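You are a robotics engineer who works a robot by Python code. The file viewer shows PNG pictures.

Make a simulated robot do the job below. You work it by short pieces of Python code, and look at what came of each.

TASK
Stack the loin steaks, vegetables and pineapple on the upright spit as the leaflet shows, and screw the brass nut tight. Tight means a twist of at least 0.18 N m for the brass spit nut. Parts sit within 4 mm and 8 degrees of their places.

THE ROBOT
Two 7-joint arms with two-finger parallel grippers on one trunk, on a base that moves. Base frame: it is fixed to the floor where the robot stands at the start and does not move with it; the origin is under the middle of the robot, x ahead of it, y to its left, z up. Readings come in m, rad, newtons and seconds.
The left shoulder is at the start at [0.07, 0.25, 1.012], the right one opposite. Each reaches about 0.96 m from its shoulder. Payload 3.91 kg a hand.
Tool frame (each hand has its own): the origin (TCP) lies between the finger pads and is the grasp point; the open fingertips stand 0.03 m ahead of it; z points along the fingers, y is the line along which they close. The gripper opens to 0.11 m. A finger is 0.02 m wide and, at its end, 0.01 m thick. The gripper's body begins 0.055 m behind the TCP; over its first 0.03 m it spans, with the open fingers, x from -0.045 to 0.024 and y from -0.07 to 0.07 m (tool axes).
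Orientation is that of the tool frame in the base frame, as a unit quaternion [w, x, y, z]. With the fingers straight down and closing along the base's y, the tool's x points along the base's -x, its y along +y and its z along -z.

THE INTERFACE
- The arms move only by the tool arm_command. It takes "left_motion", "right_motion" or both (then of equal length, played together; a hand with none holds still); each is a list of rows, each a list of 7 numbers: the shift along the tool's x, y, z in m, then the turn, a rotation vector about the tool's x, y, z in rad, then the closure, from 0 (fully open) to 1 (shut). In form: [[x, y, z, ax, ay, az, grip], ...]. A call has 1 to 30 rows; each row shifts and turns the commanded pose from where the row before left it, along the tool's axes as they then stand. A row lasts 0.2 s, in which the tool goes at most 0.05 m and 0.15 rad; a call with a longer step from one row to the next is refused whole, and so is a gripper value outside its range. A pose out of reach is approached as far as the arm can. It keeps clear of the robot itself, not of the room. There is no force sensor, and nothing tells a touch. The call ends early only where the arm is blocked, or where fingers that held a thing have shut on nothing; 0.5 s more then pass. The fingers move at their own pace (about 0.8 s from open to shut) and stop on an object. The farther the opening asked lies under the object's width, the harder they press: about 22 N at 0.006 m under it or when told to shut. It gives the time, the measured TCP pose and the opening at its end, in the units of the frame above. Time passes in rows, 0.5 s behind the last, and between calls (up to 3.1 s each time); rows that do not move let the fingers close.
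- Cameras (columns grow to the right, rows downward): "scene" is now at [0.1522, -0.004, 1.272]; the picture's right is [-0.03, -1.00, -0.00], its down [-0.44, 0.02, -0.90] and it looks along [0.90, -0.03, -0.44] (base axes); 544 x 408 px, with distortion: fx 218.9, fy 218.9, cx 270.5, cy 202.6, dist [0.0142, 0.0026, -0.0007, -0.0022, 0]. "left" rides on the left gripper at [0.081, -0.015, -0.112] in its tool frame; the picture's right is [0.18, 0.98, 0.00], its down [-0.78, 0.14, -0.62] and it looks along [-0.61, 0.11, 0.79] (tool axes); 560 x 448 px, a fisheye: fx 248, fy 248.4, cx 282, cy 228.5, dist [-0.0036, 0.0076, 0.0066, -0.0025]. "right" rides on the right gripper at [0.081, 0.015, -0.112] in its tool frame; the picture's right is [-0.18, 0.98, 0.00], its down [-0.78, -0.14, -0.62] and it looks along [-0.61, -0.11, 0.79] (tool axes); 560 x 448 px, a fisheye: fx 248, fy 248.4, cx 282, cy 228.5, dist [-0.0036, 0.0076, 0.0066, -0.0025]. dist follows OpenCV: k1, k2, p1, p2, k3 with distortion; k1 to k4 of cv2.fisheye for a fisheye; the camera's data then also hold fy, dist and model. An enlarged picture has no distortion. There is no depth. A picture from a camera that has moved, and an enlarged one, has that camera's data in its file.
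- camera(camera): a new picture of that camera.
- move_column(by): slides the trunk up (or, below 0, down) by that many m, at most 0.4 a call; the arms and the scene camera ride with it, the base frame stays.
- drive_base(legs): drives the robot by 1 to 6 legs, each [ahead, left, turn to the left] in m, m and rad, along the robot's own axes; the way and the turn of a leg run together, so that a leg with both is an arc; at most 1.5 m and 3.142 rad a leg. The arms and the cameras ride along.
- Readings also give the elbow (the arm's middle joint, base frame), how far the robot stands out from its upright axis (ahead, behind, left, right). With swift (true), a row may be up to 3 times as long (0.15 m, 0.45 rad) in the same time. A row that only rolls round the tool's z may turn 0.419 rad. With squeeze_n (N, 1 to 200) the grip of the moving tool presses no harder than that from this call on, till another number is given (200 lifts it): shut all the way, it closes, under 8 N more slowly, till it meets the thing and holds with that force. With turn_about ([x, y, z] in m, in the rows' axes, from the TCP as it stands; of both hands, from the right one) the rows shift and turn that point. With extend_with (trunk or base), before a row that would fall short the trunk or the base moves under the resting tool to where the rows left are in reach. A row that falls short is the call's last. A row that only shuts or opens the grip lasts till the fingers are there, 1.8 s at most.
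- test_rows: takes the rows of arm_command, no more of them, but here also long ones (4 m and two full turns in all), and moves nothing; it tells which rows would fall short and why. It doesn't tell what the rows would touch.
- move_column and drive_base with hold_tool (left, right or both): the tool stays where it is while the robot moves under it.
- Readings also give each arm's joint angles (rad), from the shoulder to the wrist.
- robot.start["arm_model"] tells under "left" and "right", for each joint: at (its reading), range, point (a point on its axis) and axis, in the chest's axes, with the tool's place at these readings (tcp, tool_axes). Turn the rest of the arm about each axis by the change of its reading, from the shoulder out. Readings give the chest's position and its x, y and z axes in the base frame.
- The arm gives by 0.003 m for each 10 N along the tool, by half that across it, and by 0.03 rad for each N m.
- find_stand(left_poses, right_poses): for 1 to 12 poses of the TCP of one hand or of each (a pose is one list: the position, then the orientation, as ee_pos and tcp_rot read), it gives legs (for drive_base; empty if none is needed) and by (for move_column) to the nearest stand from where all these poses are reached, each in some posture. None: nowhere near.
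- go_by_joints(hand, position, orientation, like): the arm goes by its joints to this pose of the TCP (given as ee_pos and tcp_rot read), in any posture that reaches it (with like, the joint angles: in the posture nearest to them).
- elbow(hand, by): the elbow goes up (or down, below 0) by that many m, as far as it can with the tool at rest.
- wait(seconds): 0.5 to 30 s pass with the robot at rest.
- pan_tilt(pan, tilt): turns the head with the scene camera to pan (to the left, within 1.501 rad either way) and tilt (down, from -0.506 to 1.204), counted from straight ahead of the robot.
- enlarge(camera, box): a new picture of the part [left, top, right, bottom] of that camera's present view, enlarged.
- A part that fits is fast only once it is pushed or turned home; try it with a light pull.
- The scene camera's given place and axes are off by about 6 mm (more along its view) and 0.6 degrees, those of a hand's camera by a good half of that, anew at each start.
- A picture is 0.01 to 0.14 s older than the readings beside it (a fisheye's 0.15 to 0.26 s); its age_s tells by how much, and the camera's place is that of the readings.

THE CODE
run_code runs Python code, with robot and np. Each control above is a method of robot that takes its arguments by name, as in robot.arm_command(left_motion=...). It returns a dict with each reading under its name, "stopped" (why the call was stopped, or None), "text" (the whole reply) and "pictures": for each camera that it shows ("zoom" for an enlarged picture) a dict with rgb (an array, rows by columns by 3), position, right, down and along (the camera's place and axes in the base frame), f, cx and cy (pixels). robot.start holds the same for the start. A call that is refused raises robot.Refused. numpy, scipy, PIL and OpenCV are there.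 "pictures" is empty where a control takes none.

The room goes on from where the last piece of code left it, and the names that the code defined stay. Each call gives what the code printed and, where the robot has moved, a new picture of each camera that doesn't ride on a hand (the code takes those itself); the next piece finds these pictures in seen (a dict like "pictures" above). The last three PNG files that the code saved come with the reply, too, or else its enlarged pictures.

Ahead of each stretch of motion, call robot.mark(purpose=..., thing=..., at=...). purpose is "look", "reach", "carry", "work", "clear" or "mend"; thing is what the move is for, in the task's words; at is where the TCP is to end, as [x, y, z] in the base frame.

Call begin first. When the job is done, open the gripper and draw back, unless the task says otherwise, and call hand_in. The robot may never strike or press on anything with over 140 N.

Request:
begin()

```text
The code runs in /workdir/runs/start0.
clock: 0.0
left_ee_pos: [0.5795, 0.1453, 1.1177]
left_tcp_rot: [-0.001, -0.001, 1.0, 0.0]
left_grip_width: 0.1101
left_joint angles: [1.943, 0.515, -1.323, 1.485, 1.883, -2.011, 1.082]
left_elbow: [0.4016, 0.4311, 1.1459]
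right_ee_pos: [0.5043, -0.277, 1.1287]
right_tcp_rot: [-0.001, 0.0, 1.0, 0.001]
right_grip_width: 0.1102
right_joint angles: [2.112, 0.869, -1.457, 1.731, -1.108, 2.011, -2.154]
right_elbow: [0.3026, -0.5416, 1.1557]
trunk travel left (down, up): [-0.447, 0.493]
robot x, y, heading: [0.0018, -0.002, -0.001]
stands out: [0.634, 0.29, 0.51, 0.62]
chest position: [0.0038, 0.0002, 1.0123]
chest axes: [[1.0, 0.0, -0.0039], [0.0, 1.0, 0.0005], [0.0039, -0.0005, 1.0]]
head pan, tilt: [-0.033, 0.449]
at 0 s; pictures: scene
```

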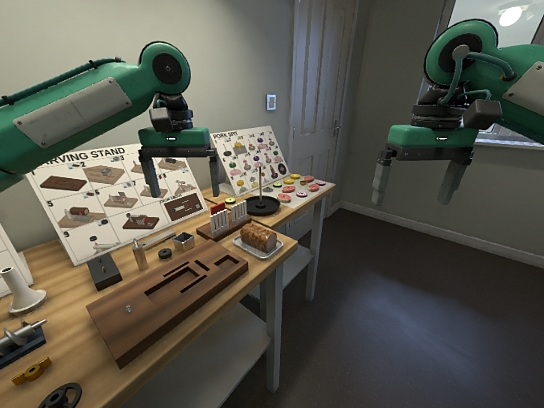

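```python
print(robot.start.keys())
print(robot.start['arm_model'])
r=robot.enlarge(camera='scene',box=[200,115,345,225])
r=robot.enlarge(camera='scene',box=[205,120,295,200])
print(r['text'])
print({k:v for k,v in r['pictures']['zoom'].items() if k!='rgb'}, r['pictures']['zoom']['rgb'].shape)
```

```text
dict_keys(['stopped', 'text', 'clock', 'left_ee_pos', 'left_tcp_rot', 'left_grip_width', 'left_joint angles', 'left_elbow', 'right_ee_pos', 'right_tcp_rot', 'right_grip_width', 'right_joint angles', 'right_elbow', 'trunk travel left (down, up)', 'robot x, y, heading', 'stands out', 'chest position', 'chest axes', 'head pan, tilt', 'pictures', 'arm_model'])
{'left': {'at': [1.9422, 0.51487, -1.32348, 1.48493, 1.88356, -2.01097, 1.08228], 'range': [[-1.15192, 2.96706], [-0.40143, 2.56563], [-2.56563, 2.56563], [0.03491, 2.51327], [-2.86234, 2.86234], [-2.00713, 2.00713], [-3.00197, 3.00197]], 'point': [[0.066, 0.1749, 0.0005], [0.066, 0.2505, 0.0005], [0.1632, 0.3097, 0.0387], [0.397, 0.4307, 0.136], [0.4626, 0.3475, 0.1925], [0.5689, 0.1466, 0.3005], [0.5693, 0.1466, 0.2455]], 'axis': [[0.0, -1.0, 0.0005], [-0.3666, 0.0005, 0.9304], [-0.8097, -0.4926, -0.3188], [0.4676, -0.2135, -0.8578], [-0.4226, 0.7983, -0.4291], [-0.8826, -0.4702, -0.0054], [-0.0064, 0.0005, 1.0]], 'slides': [False, False, False, False, False, False, False], 'tcp': [0.5701, 0.1465, 0.1105], 'tool_axes': [[-1.0, -0.001, -0.0064], [-0.001, 1.0, -0.0005], [0.0064, -0.0005, -1.0]]}, 'right': {'at': [2.11115, 0.86952, -1.4577, 1.73224, -1.10794, 2.01114, -2.15321], 'range': [[-1.15192, 2.96706], [-0.40143, 2.56563], [-2.56563, 2.56563], [0.03491, 2.51327], [-2.86234, 2.86234], [-2.00713, 2.00713], [-3.00197, 3.00197]], 'point': [[0.066, -0.1739, 0.0007], [0.066, -0.2495, 0.0007], [0.1323, -0.3411, 0.0409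], [0.2987, -0.5422, 0.1443], [0.37, -0.4657, 0.2033], [0.4945, -0.2755, 0.3113], [0.4948, -0.2756, 0.2563]], 'axis': [[0.0, -1.0, 0.0005], [0.5178, -0.0005, -0.8555], [0.552, -0.7638, 0.3345], [-0.5882, -0.0724, 0.8054], [0.4946, 0.7558, 0.4292], [-0.8352, 0.55, -0.006], [0.0069, -0.0005, -1.0]], 'slides': [False, False, False, False, False, False, False], 'tcp': [0.4958, -0.2756, 0.1213], 'tool_axes': [[-1.0, 0.0, -0.0069], [0.0, 1.0, -0.0005], [0.0069, -0.0005, -1.0]]}}
5.13 times; it has an f, cx and cy of its own
{'position': array([ 0.1522, -0.004 ,  1.272 ]), 'right': array([-3.360e-02, -9.994e-01, -4.000e-04]), 'down': array([-0.4368,  0.0151, -0.8994]), 'along': array([ 0.8989, -0.0301, -0.4371]), 'f': 1123.4, 'cx': 376.5, 'cy': 422.6, 'age_s': 0.036} (410, 544, 3)
at 0 s; pictures: 002_zoom.png, 003_zoom.png
```

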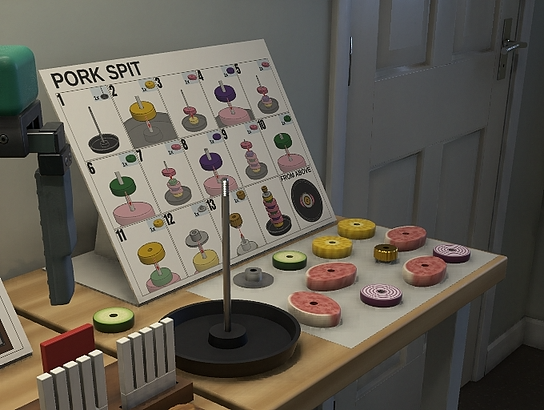

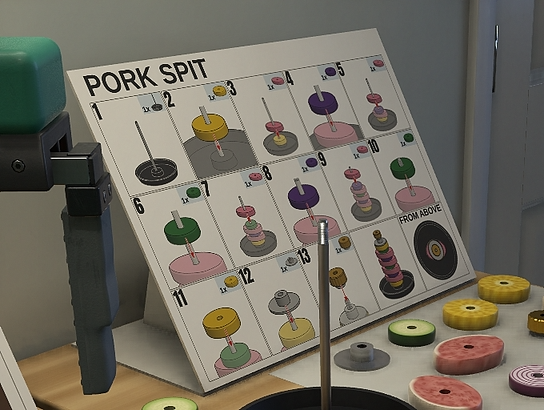

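```python
from PIL import Image
import cv2
def save(p,name,scale=1):
    im=Image.fromarray(p['rgb'] if isinstance(p,dict) else p)
    if scale!=1: im=im.resize((int(im.width*scale),int(im.height*scale)),Image.LANCZOS)
    im.save(name)
P0={}
for c in ['scene','left','right']:
    r=robot.camera(camera=c); P0[c]=r['pictures'][c]
    print({k:v for k,v in P0[c].items() if k!='rgb'})
    save(P0[c],c+'.png',2)
```

```text
{'position': array([ 0.1522, -0.004 ,  1.272 ]), 'right': array([-3.360e-02, -9.994e-01, -4.000e-04]), 'down': array([-0.4368,  0.0151, -0.8994]), 'along': array([ 0.8989, -0.0301, -0.4371]), 'f': 218.9, 'cx': 270.5, 'cy': 202.6, 'fy': 218.9, 'dist': array([ 0.0142,  0.0026, -0.0007, -0.0022,  0.    ]), 'model': 'radial', 'age_s': 0.036}
{'position': array([0.5004, 0.1304, 1.229 ]), 'right': array([-0.1799,  0.9837,  0.0018]), 'down': array([0.7762, 0.1408, 0.6146]), 'along': array([ 0.6043,  0.112 , -0.7889]), 'f': 248.0, 'cx': 282.0, 'cy': 228.5, 'fy': 248.4, 'dist': array([-0.0036,  0.0076,  0.0066, -0.0025]), 'model': 'fisheye', 'age_s': 0.258}
{'position': array([ 0.4233, -0.2626,  1.2401]), 'right': array([1.772e-01, 9.842e-01, 1.000e-04]), 'down': array([ 0.7757, -0.1398,  0.6155]), 'along': array([ 0.6057, -0.109 , -0.7882]), 'f': 248.0, 'cx': 282.0, 'cy': 228.5, 'fy': 248.4, 'dist': array([-0.0036,  0.0076,  0.0066, -0.0025]), 'model': 'fisheye', 'age_s': 0.18}
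at 0 s; pictures: scene.png, left.png, right.png
```

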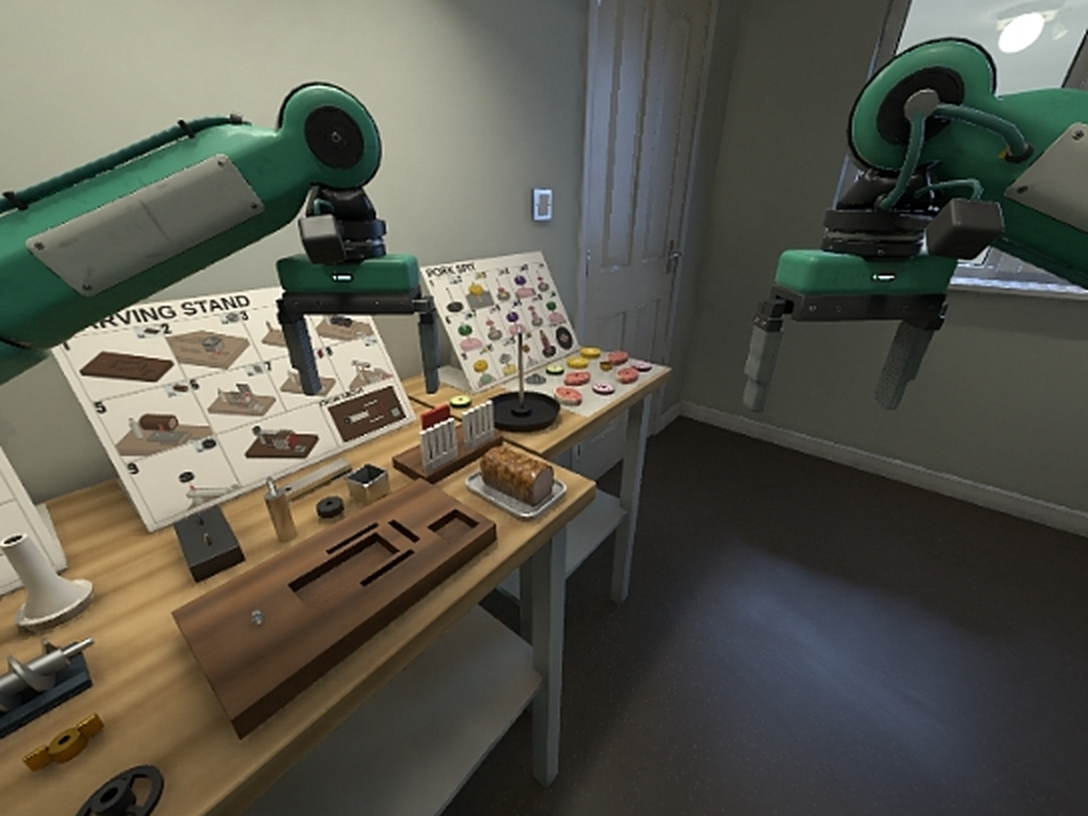

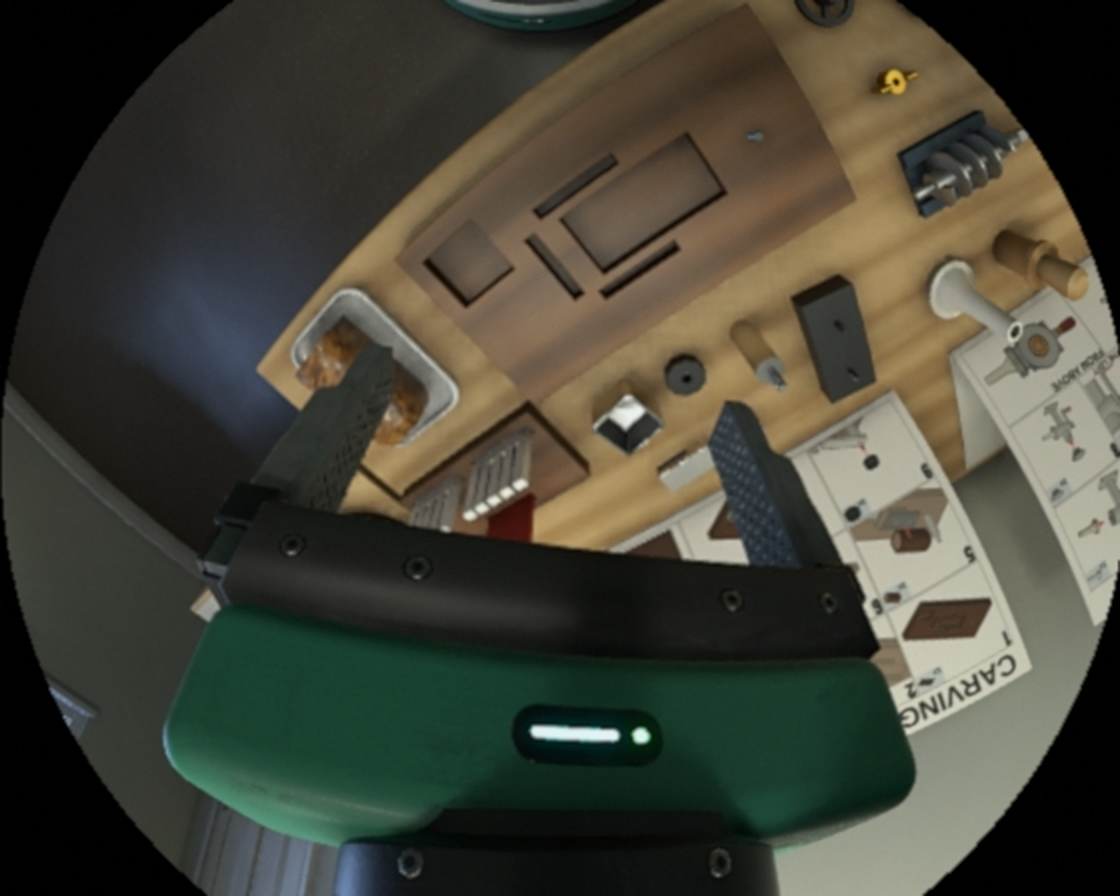

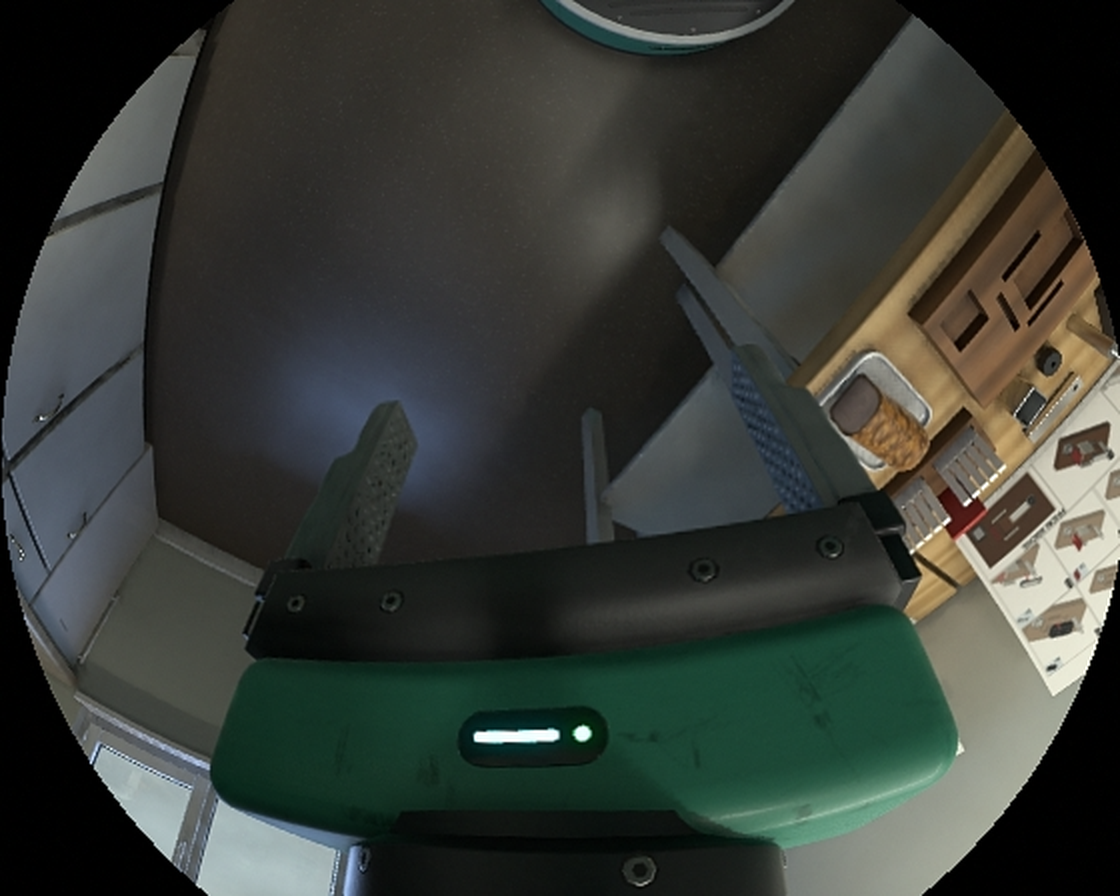

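```python
from scipy.spatial.transform import Rotation as Rot
def camR(p): return np.array([p['right'],p['down'],p['along']]).T
def camK(p): return np.array([[p['f'],0,p['cx']],[0,p.get('fy',p['f']),p['cy']],[0,0,1.]])
def ray(p,u,v):
    pt=np.array([[[u,v]]],float)
    m=p.get('model')
    if m=='fisheye':
        x=(u-p['cx'])/p['f']; y=(v-p['cy'])/p['fy']; td=np.hypot(x,y); k=p['dist']; t=td
        for _ in range(20):
            t=td/(1+k[0]*t**2+k[1]*t**4+k[2]*t**6+k[3]*t**8)
        d=np.array([np.sin(t)*x/max(td,1e-9),np.sin(t)*y/max(td,1e-9),np.cos(t)])
    elif m is not None and 'dist' in p:
        n=cv2.undistortPoints(pt,camK(p),np.array(p['dist']))[0,0]; d=np.array([n[0],n[1],1])
    else:
        d=np.array([(u-p['cx'])/p['f'],(v-p['cy'])/p.get('fy',p['f']),1])
    d=camR(p)@d
    return np.array(p['position']),d/np.linalg.norm(d)
def proj(p,X):
    X=np.atleast_2d(np.array(X,float)); c=(X-p['position'])@np.linalg.inv(camR(p)).T
    m=p.get('model')
    if m=='fisheye':
        rr=np.hypot(c[:,0],c[:,1]); t=np.arctan2(rr,c[:,2]); k=p['dist']
        td=t*(1+k[0]*t**2+k[1]*t**4+k[2]*t**6+k[3]*t**8)
        return np.c_[p['f']*td*c[:,0]/np.maximum(rr,1e-9)+p['cx'],p['fy']*td*c[:,1]/np.maximum(rr,1e-9)+p['cy']]
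    elif m is not None and 'dist' in p:
        return cv2.projectPoints(c,np.zeros(3),np.zeros(3),camK(p),np.array(p['dist']))[0][:,0]
    return np.c_[p['f']*c[:,0]/c[:,2]+p['cx'],p.get('fy',p['f'])*c[:,1]/c[:,2]+p['cy']]
def onz(p,u,v,z):
    o,d=ray(p,u,v); return o+d*(z-o[2])/d[2]
def tri(rays):
    A=np.zeros((3,3));b=np.zeros(3)
    for o,d in rays:
        M=np.eye(3)-np.outer(d,d);A+=M;b+=M@o
    X=np.linalg.solve(A,b)
    return X,[float(np.linalg.norm(np.cross(X-o,d))) for o,d in rays]
np.set_printoptions(precision=4,suppress=True,linewidth=150)
S,L,R=P0['scene'],P0['left'],P0['right']
print('table corner',tri([ray(S,595/2,484/2),ray(L,258/2,370/2)]))
print('board corner',tri([ray(S,495/2,523/2),ray(L,397/2,260/2),ray(R,920/2,325/2)]))
print('board corner',tri([ray(S,172/2,611/2),ray(L,855/2,200/2)]))
print('leg',onz(S,545/2,783/2,0),onz(S,619/2,601/2,0),onz(R,667/2,232/2,0),onz(R,592/2,412/2,0))
print('walls',onz(S,682/2,417/2,0),onz(S,1080/2,537/2,0),onz(R,160/2,520/2,0),onz(R,150/2,350/2,0),onz(R,205/2,40/2,0))
for z in [0.75,0.8,0.85]:
  print(z,'far corner',onz(S,671/2,368/2,z),'tray',onz(S,522/2,415/2,z),'edge',onz(S,555/2,447/2,z),onz(S,595/2,484/2,z),onz(S,200/2,800/2,z))
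```

```text
table corner (array([ 0.7285, -0.1149,  0.8562]), [0.007695145328226017, 0.007695145328226023])
board corner (array([0.6059, 0.0344, 0.8833]), [0.00738890670645936, 0.0068255297190559375, 0.0011693678364861108])
board corner (array([0.4872, 0.3599, 0.8766]), [0.0063658149531751074, 0.0063658149531751135])
leg [ 0.7064 -0.0334  0.    ] [ 1.2106 -0.3097  0.    ] [ 0.7208 -0.0544  0.    ] [ 1.2242 -0.3221  0.    ]
walls [ 2.5672 -0.9735  0.    ] [ 1.471  -2.2327  0.    ] [ 1.4092 -2.3928  0.    ] [ 0.6569 -1.768   0.    ] [-0.1315 -1.1051  0.    ]
0.75 far corner [ 1.4917 -0.4789  0.75  ] tray [1.169  0.0115 0.75  ] edge [ 1.0067 -0.0645  0.75  ] [ 0.8633 -0.1354  0.75  ] [0.3817 0.3101 0.75  ]
0.8 far corner [ 1.3634 -0.4334  0.8   ] tray [1.0716 0.01   0.8   ] edge [ 0.9248 -0.0587  0.8   ] [ 0.7952 -0.1228  0.8   ] [0.3597 0.28   0.8   ]
0.85 far corner [ 1.2351 -0.3879  0.85  ] tray [0.9742 0.0085 0.85  ] edge [ 0.843  -0.0529  0.85  ] [ 0.7271 -0.1102  0.85  ] [0.3377 0.2499 0.85  ]
at 0 s; pictures: none, as the robot has not moved
```

```python
def zoom(cam,box):
    return robot.enlarge(camera=cam,box=[float(b) for b in box])['pictures']['zoom']
Z1=zoom('scene',[240,155,335,226]); save(Z1,'a.png',2)
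Z2=zoom('scene',[120,30,250,210]); save(Z2,'b.png',2)
Z3=zoom('scene',[360,10,540,220]); save(Z3,'c.png',2)
```

```text
at 0 s; pictures: a.png, b.png, c.png
```

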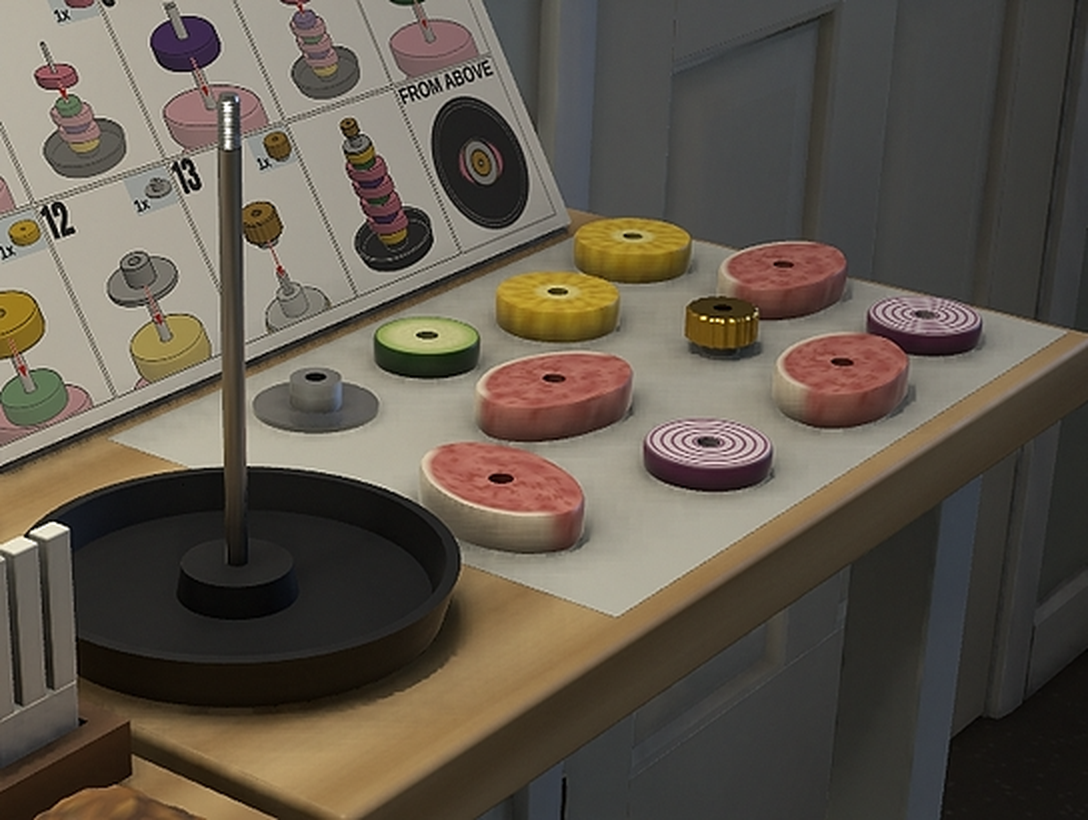

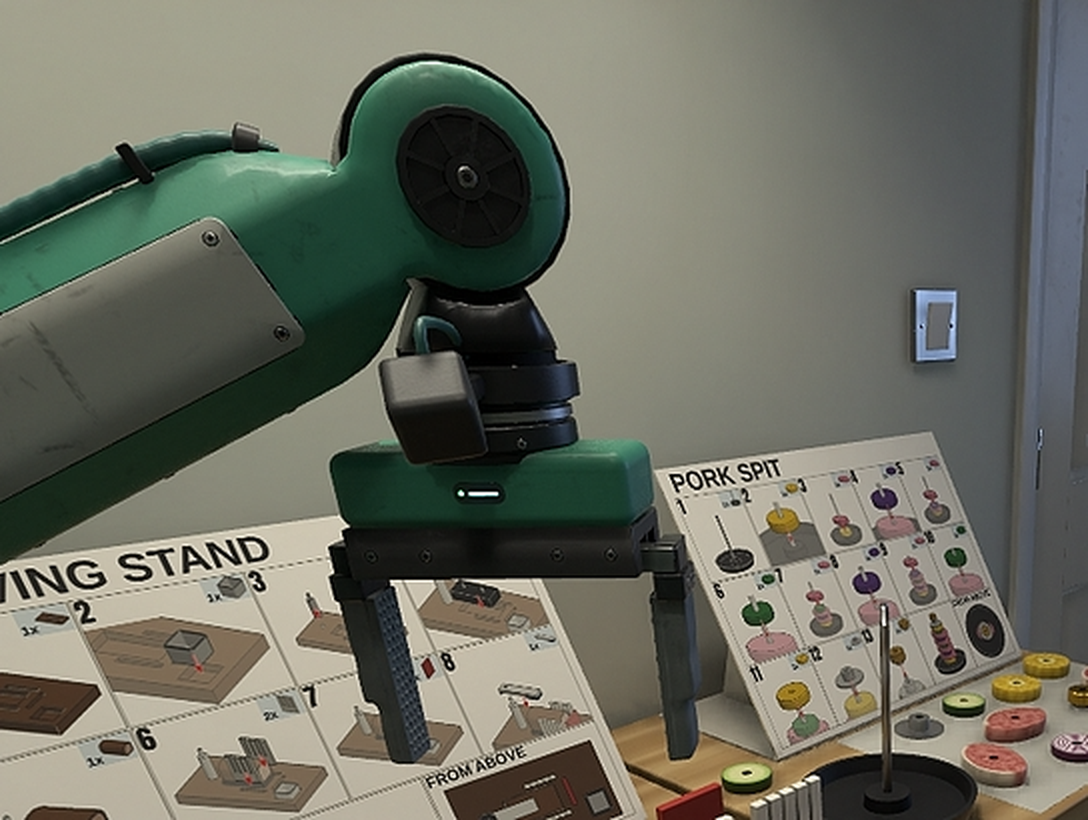

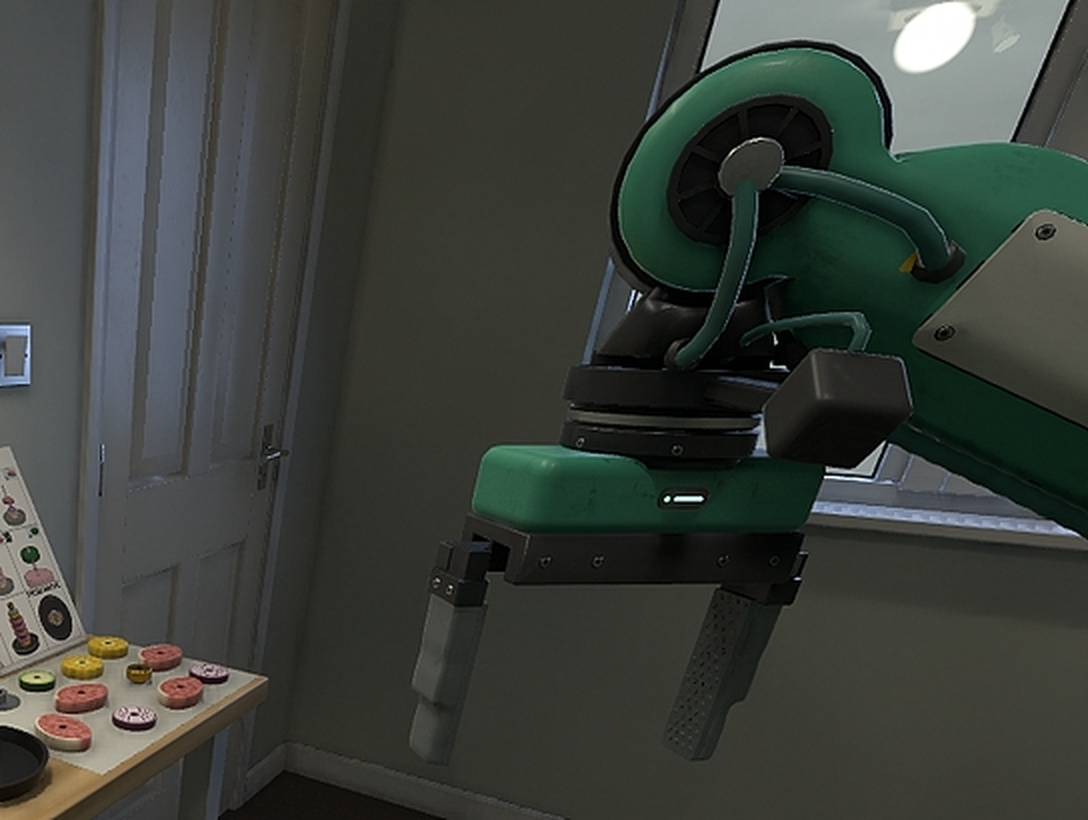

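```python
ZT=0.853
px={'pineA':(556,291,.02),'pineB':(632,236,.02),'zucA':(427,335,.015),'disc':(315,376,.02),'nut':(722,307,.025),'st1':(500,479,.02),'st2':(553,378,.02),'st3':(842,362,.02),'st4':(783,264,.02),'on1':(708,442,.013),'on2':(925,314,.013),'hub':(237,562,.025)}
W0={k:onz(Z1,(u+.5)/2-.5,(v+.5)/2-.5,ZT+h) for k,(u,v,h) in px.items()}
W0['zucB']=onz(Z2,747/2,772/2,ZT+.015)
e1=onz(Z1,345/2,812/2,ZT); e2=onz(Z1,1085/2,338/2,ZT)
tt=(e2-e1);tt/=np.linalg.norm(tt); nn=np.array([-tt[1],tt[0],0]); print(tt,nn,np.arctan2(nn[1],nn[0]),e1@nn,e1@tt,e2@tt)
for k,v in W0.items(): print(k,v,'t',round(v@tt,3),'n',round(v@nn,3))
print('tip',tri([ray(Z1,229/2,97/2),(W0['hub'],np.array([0,0,1.]))]))
for u,v in [(778,757),(1022,655)]:
    X=onz(Z2,u/2,v/2,ZT);print('leaflet foot',X@tt,X@nn)
for nm,a,b,h in [('pine',(496,293),(620,293),.02),('zuc',(374,336),(481,336),.015),('onion',(643,443),(774,443),.013),('nut',(685,309),(759,309),.025),('disc',(253,405),(379,405),.003),('dhub',(290,377),(342,377),.02),('hub',(182,563),(294,563),.025),('tray',(237,560),(462,560),.025)]:
    print(nm,np.linalg.norm(onz(Z1,a[0]/2,a[1]/2,ZT+h)-onz(Z1,b[0]/2,b[1]/2,ZT+h)))
c=np.array([0.7285,-0.1149,0]);print('corner1',c@tt,c@nn)
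```

```text
[ 0.7477 -0.664   0.    ] [0.664  0.7477 0.    ] 0.844652578836917 0.5282441188520001 0.6331129839835284 1.167882725788007
pineA [ 1.2414 -0.1362  0.873 ] t 1.019 n 0.722
pineB [ 1.318  -0.1819  0.873 ] t 1.106 n 0.739
zucA [ 1.2001 -0.0741  0.868 ] t 0.947 n 0.741
disc [ 1.1406 -0.0227  0.873 ] t 0.868 n 0.74
nut [ 1.2044 -0.2067  0.878 ] t 1.038 n 0.645
st1 [ 1.0321 -0.0919  0.873 ] t 0.833 n 0.617
st2 [ 1.1349 -0.1234  0.873 ] t 0.931 n 0.661
st3 [ 1.1488 -0.2496  0.873 ] t 1.025 n 0.576
st4 [ 1.2748 -0.248   0.873 ] t 1.118 n 0.661
on1 [ 1.081 -0.181  0.866] t 0.929 n 0.582
on2 [ 1.2241 -0.3045  0.866 ] t 1.117 n 0.585
hub [0.9529 0.009  0.878 ] t 0.706 n 0.639
zucB [1.0171 0.1417 0.868 ] t 0.666 n 0.781
tip (array([0.9529, 0.0086, 1.0469]), [0.0004604960826713834, 0.00046049608267138847])
leaflet foot 0.7304281072248243 0.8097589460354286
leaflet foot 1.1505557117716028 0.8049741713619043
pine 0.05711691172678805
zuc 0.04777659545309674
onion 0.053119146460340994
nut 0.033103776130454426
disc 0.054217871094211306
dhub 0.022035255503788022
hub 0.039797478049949396
tray 0.08013886157961239
corner1 0.6210215121774718 0.3978021385221631
at 0 s; pictures: none, as the robot has not moved
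```

```python
from scipy.optimize import least_squares
AM=robot.start['arm_model']
def fk_chest(h,q,all=False):
    m=AM[h]; Rm=np.eye(3); t=np.zeros(3); pts=[]
    for i in range(7):
        p=np.array(m['point'][i]); a=np.array(m['axis'][i]); a=a/np.linalg.norm(a)
        pts.append(Rm@p+t)
        Ri=Rot.from_rotvec(a*(q[i]-m['at'][i])).as_matrix()
        t=Rm@(p-Ri@p)+t; Rm=Rm@Ri
    P=Rm@np.array(m['tcp'])+t; RR=Rm@np.array(m['tool_axes']).T
    return (P,RR,np.array(pts)) if all else (P,RR)
def toolR(yaw,alpha,camtop=True):
    f=np.array([np.cos(yaw),np.sin(yaw),0]); up=np.array([0,0,1.])
    z=f*np.sin(alpha)-up*np.cos(alpha); x=f*np.cos(alpha)+up*np.sin(alpha)
    if not camtop: x=-x
    return np.array([x,np.cross(z,x),z]).T
def ik(h,P,Rd,q0,w=0.01):
    rg=np.array(AM[h]['range']); 
    def f(q):
        p,r=fk_chest(h,q)
        return np.r_[(p-P)*10,Rot.from_matrix(r@Rd.T).as_rotvec()*2,w*(q-q0)]
    s=least_squares(f,np.clip(q0,rg[:,0]+.011,rg[:,1]-.011),bounds=(rg[:,0]+.01,rg[:,1]-.01),max_nfev=60)
    return s.x,np.linalg.norm(s.fun[:6])
import time
t0=time.time()
for h,P in [('right',np.array([0.6,-0.15,0.87-1.2])),('left',np.array([0.7,0.2,0.87-1.2]))]:
  for sgn in [1,-1]:
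    q=np.array(AM[h]['at']); p0,r0=fk_chest(h,q)
    for s in np.linspace(0,1,9)[1:]:
        Rd=toolR(0,np.radians(52)*s,False)@Rot.from_rotvec([0,0,sgn*np.pi*s]).as_matrix()
        q,e=ik(h,p0+(P-p0)*s,Rd,q)
    print(h,sgn,q,round(e,4),fk_chest(h,q,True)[2][3])
print(time.time()-t0)
```

```text
right 1 [ 1.6875  0.4991 -2.3568  1.9985 -2.8523  1.1433  2.147 ] 0.0016 [ 0.4231 -0.4285  0.0298]
right -1 [ 1.78    0.1796 -2.5556  2.0317 -2.8523  1.3532 -2.992 ] 1.6732 [ 0.4562 -0.31    0.0682]
left 1 [ 1.4935  0.6607 -2.045   1.7257  0.3332 -0.9303 -1.3925] 0.0 [ 0.3912  0.4819 -0.0328]
left -1 [ 0.3322 -0.2468  0.1012  1.7258 -0.1665 -1.1306  2.992 ] 0.0001 [ 0.2129  0.1546 -0.3596]
0.7449600696563721
at 0 s; pictures: none, as the robot has not moved
```

```python
goal=0.67*tt+0.04*nn; th=0.845
c,s=np.cos(th/2),np.sin(th/2)
al=np.array([[c,s],[-s,c]])@goal[:2]/(np.sin(th/2)/(th/2))
print(goal,al)
endp=goal+0.504*nn+0.277*tt+np.array([0,0,1.33])
robot.mark(purpose='reach',thing='upright spit and its parts',at=endp.tolist())
r=robot.move_column(by=0.2)
r=robot.drive_base(legs=[[float(al[0]),float(al[1]),th]]);print(r['stopped'])
r=robot.pan_tilt(pan=-0.3,tilt=0.8);print(r['text'])
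ST=r
```

```text
[ 0.5275 -0.415   0.    ] [ 0.3205 -0.6129]
None
clock: 8.2
left_ee_pos: [0.8044, 0.1146, 1.3169]
left_tcp_rot: [-0.001, -0.409, 0.912, 0.001]
left_grip_width: 0.1101
left_joint angles: [1.943, 0.515, -1.323, 1.485, 1.885, -2.012, 1.084]
left_elbow: [0.4721, 0.1707, 1.3481]
right_ee_pos: [1.07, -0.2226, 1.3292]
right_tcp_rot: [-0.001, -0.409, 0.912, 0.0]
right_grip_width: 0.1102
right_joint angles: [2.11, 0.869, -1.456, 1.733, -1.107, 2.012, -2.152]
right_elbow: [1.1344, -0.5485, 1.3534]
trunk travel left (down, up): [-0.646, 0.294]
robot x, y, heading: [0.5285, -0.4177, 0.843]
stands out: [0.634, 0.29, 0.51, 0.62]
chest position: [0.5315, -0.4101, 1.2104]
chest axes: [[0.6652, 0.7467, -0.0039], [-0.7467, 0.6652, 0.0005], [0.003, 0.0026, 1.0]]
head pan, tilt: [-0.298, 0.801]
at 8 s; pictures: scene
```

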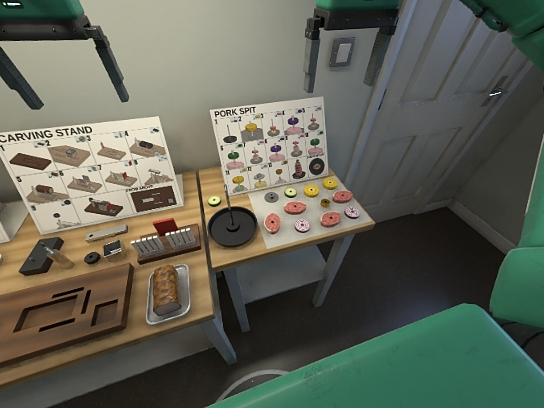

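```python
S1=seen['scene']
ZL=zoom('scene',[205,95,335,195]); save(ZL,'a.png',2.5)
ZP=zoom('scene',[255,168,367,252]); save(ZP,'b.png',2.5)
ZS=zoom('scene',[185,175,285,250]); save(ZS,'c.png',2.5)
print(ZL['f'],ZP['f'],ZS['f'])
```

```text
900.2 1063.8 1195.4
at 8 s; pictures: a.png, b.png, c.png
```

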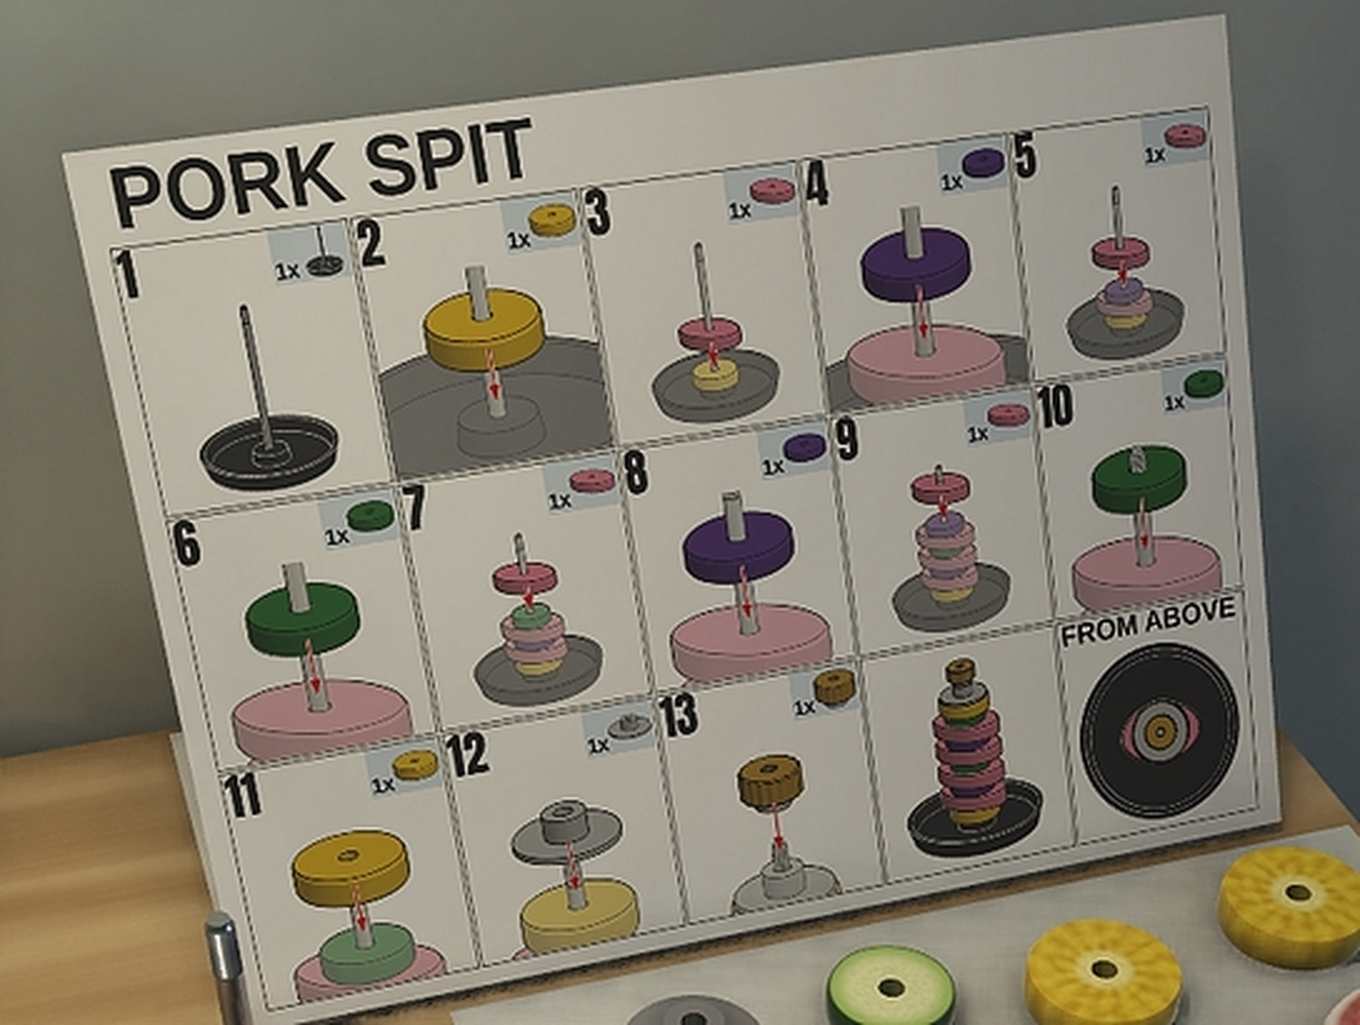

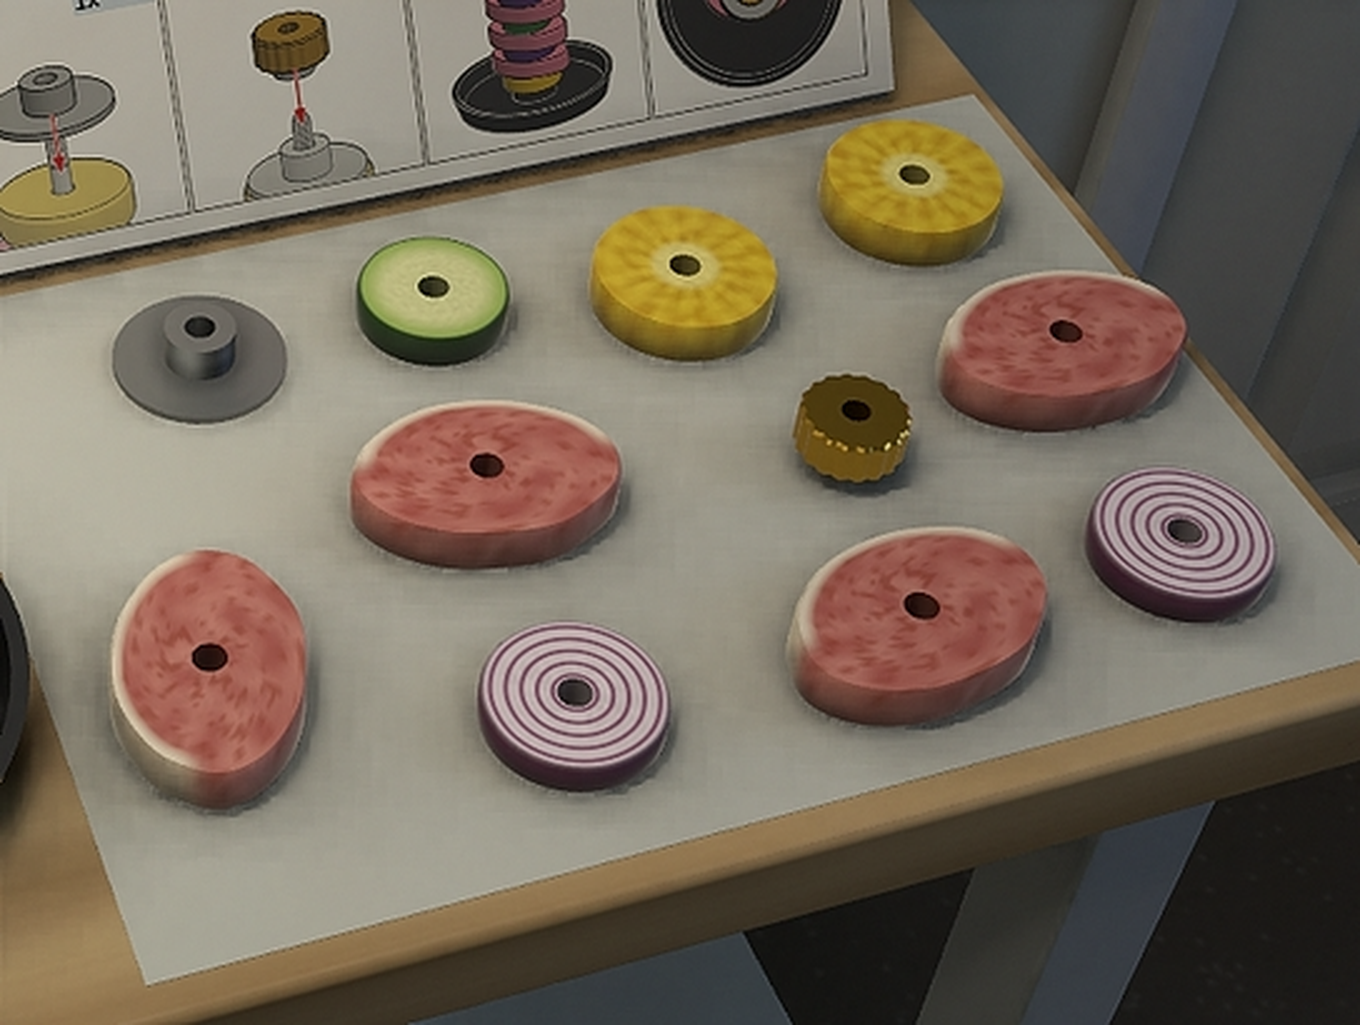

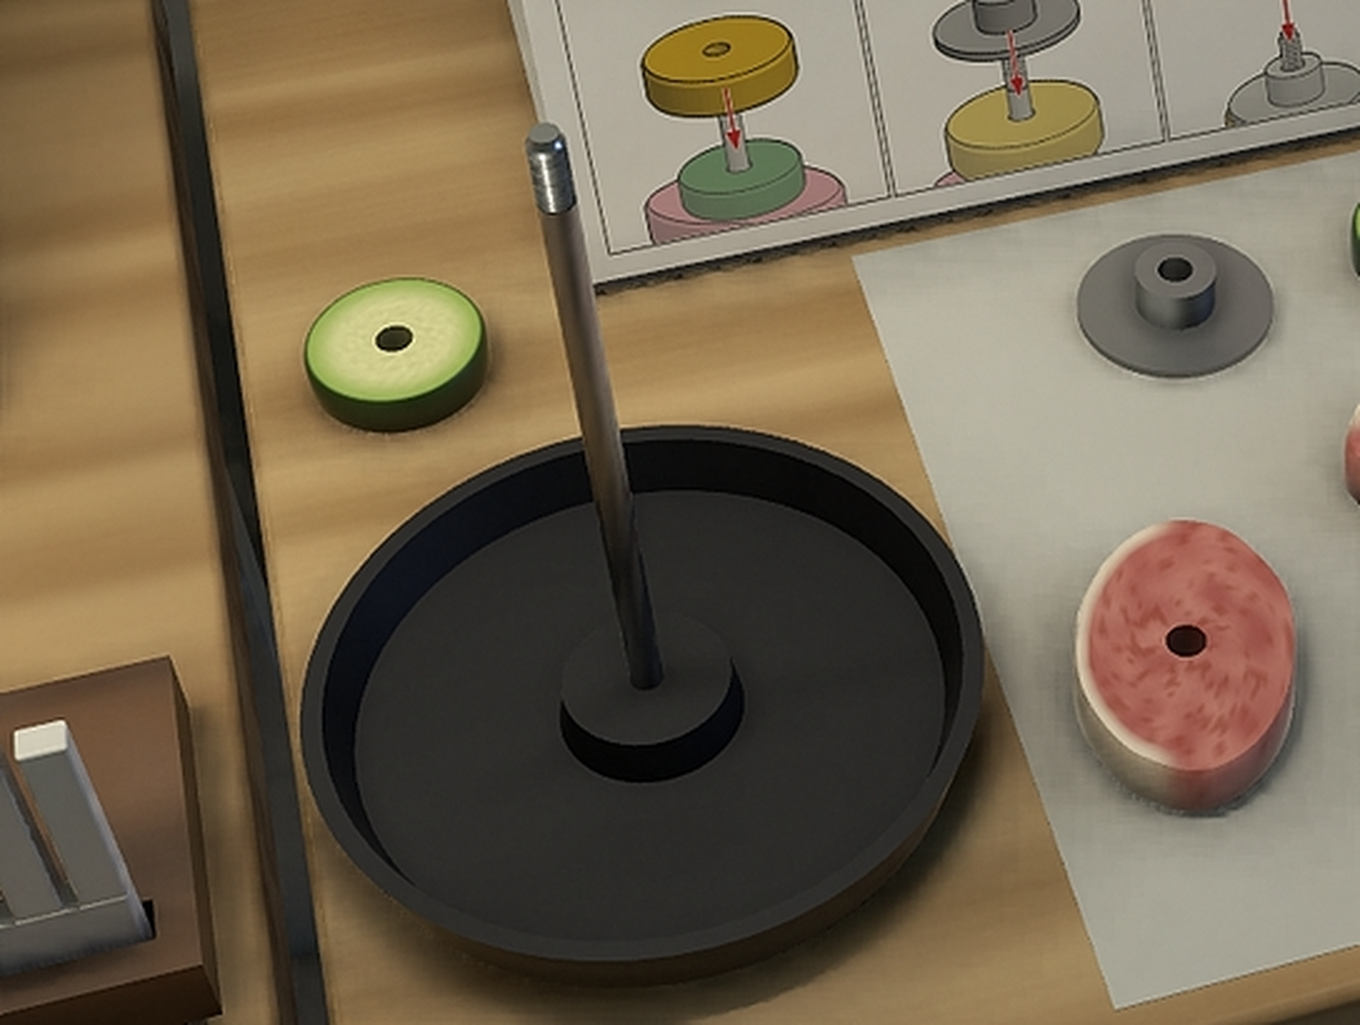

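```python
RW=np.array([tt,nn,[0,0,1.]]).T   # work frame -> base
toW=lambda X:np.asarray(X)@RW
toB=lambda X:np.asarray(X)@RW.T
def picW(p):
    q=dict(p)
    for k in ['position','right','down','along']: q[k]=toW(p[k])
    return q
un=lambda u,v,s:((u+.5)/s-.5,(v+.5)/s-.5)
px2={'pineA':(685,264),'pineB':(913,174),'zucA':(433,286),'disc':(199,326),'nut':(856,410),'st1':(209,656),'st2':(486,464),'st3':(921,604),'st4':(1066,331),'on1':(575,691),'on2':(1185,530)}
W={}
for k in px2:
    X,e=tri([ray(picW(Z1),*un(*px[k][:2],2)),ray(picW(ZP),*un(*px2[k],2.5))]); W[k]=X; print(k,X,np.round(e,4))
W['zucB'],e=tri([ray(picW(Z2),*un(747,772,2)),ray(picW(ZS),*un(393,338,2.5))]);print(W['zucB'],e)
W['tip'],e=tri([ray(picW(Z1),*un(229,97,2)),ray(picW(ZS),*un(545,133,2.5))]);print('tip',W['tip'],e)
W['hub'],e=tri([ray(picW(Z1),*un(237,562,2)),ray(picW(ZS),*un(647,677,2.5))]);print('hub',W['hub'],e)
print('mat',tri([ray(picW(Z1),*un(619,616,2)),ray(picW(ZP),*un(148,984,2.5))]),tri([ray(picW(Z1),*un(109,439,2)),ray(picW(ZS),*un(853,257,2.5))]))
def ortho(p,z,x0,x1,y0,y1,res=0.0005):
    xs=np.arange(x0,x1,res); ys=np.arange(y1,y0,-res)
    G=np.stack(np.meshgrid(xs,ys),-1).reshape(-1,2)
    uv=proj(p,np.c_[G,np.full(len(G),z)]).reshape(len(ys),len(xs),2).astype(np.float32)
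    return cv2.remap(p['rgb'],uv[...,0],uv[...,1],cv2.INTER_CUBIC)
im=ortho(picW(ZP),0.872,0.78,1.18,0.52,0.80,0.0003); save(im,'a.png')
Zt=zoom('scene',[285,148,335,186]); save(Zt,'b.png',2)
for c in ['left']:
    r=robot.camera(camera=c); save(r['pictures'][c],c+'.png',2)
```

```text
pineA [1.0305 0.7276 0.8664] [0.0031 0.0031]
pineB [1.1212 0.7459 0.8657] [0.0029 0.0029]
zucA [0.9511 0.7426 0.8646] [0.0025 0.0025]
disc [0.8737 0.7429 0.8688] [0.0024 0.0024]
nut [1.049  0.6486 0.8719] [0.0032 0.0032]
st1 [0.8371 0.6171 0.8696] [0.0026 0.0026]
st2 [0.9368 0.6628 0.8687] [0.0028 0.0028]
st3 [1.0338 0.5778 0.868 ] [0.0032 0.0032]
st4 [1.1302 0.6646 0.8668] [0.0034 0.0034]
on1 [0.9306 0.5806 0.8639] [0.0031 0.0031]
on2 [1.1238 0.5847 0.8623] [0.0036 0.0036]
[0.6651 0.7786 0.8685] [0.0016385759285205256, 0.0016385759285205395]
tip [0.7106 0.6412 1.0451] [0.0010951725724740863, 0.0010951725724740295]
hub [0.709  0.6394 0.8754] [0.0023216252001350083, 0.0023216252001349224]
mat (array([0.7937, 0.5311, 0.8556]), [0.002810323914702524, 0.0028103239147025203]) (array([0.7926, 0.7876, 0.8546]), [0.0018650225716584797, 0.0018650225716584602])
at 8 s; pictures: a.png, b.png, left.png
```

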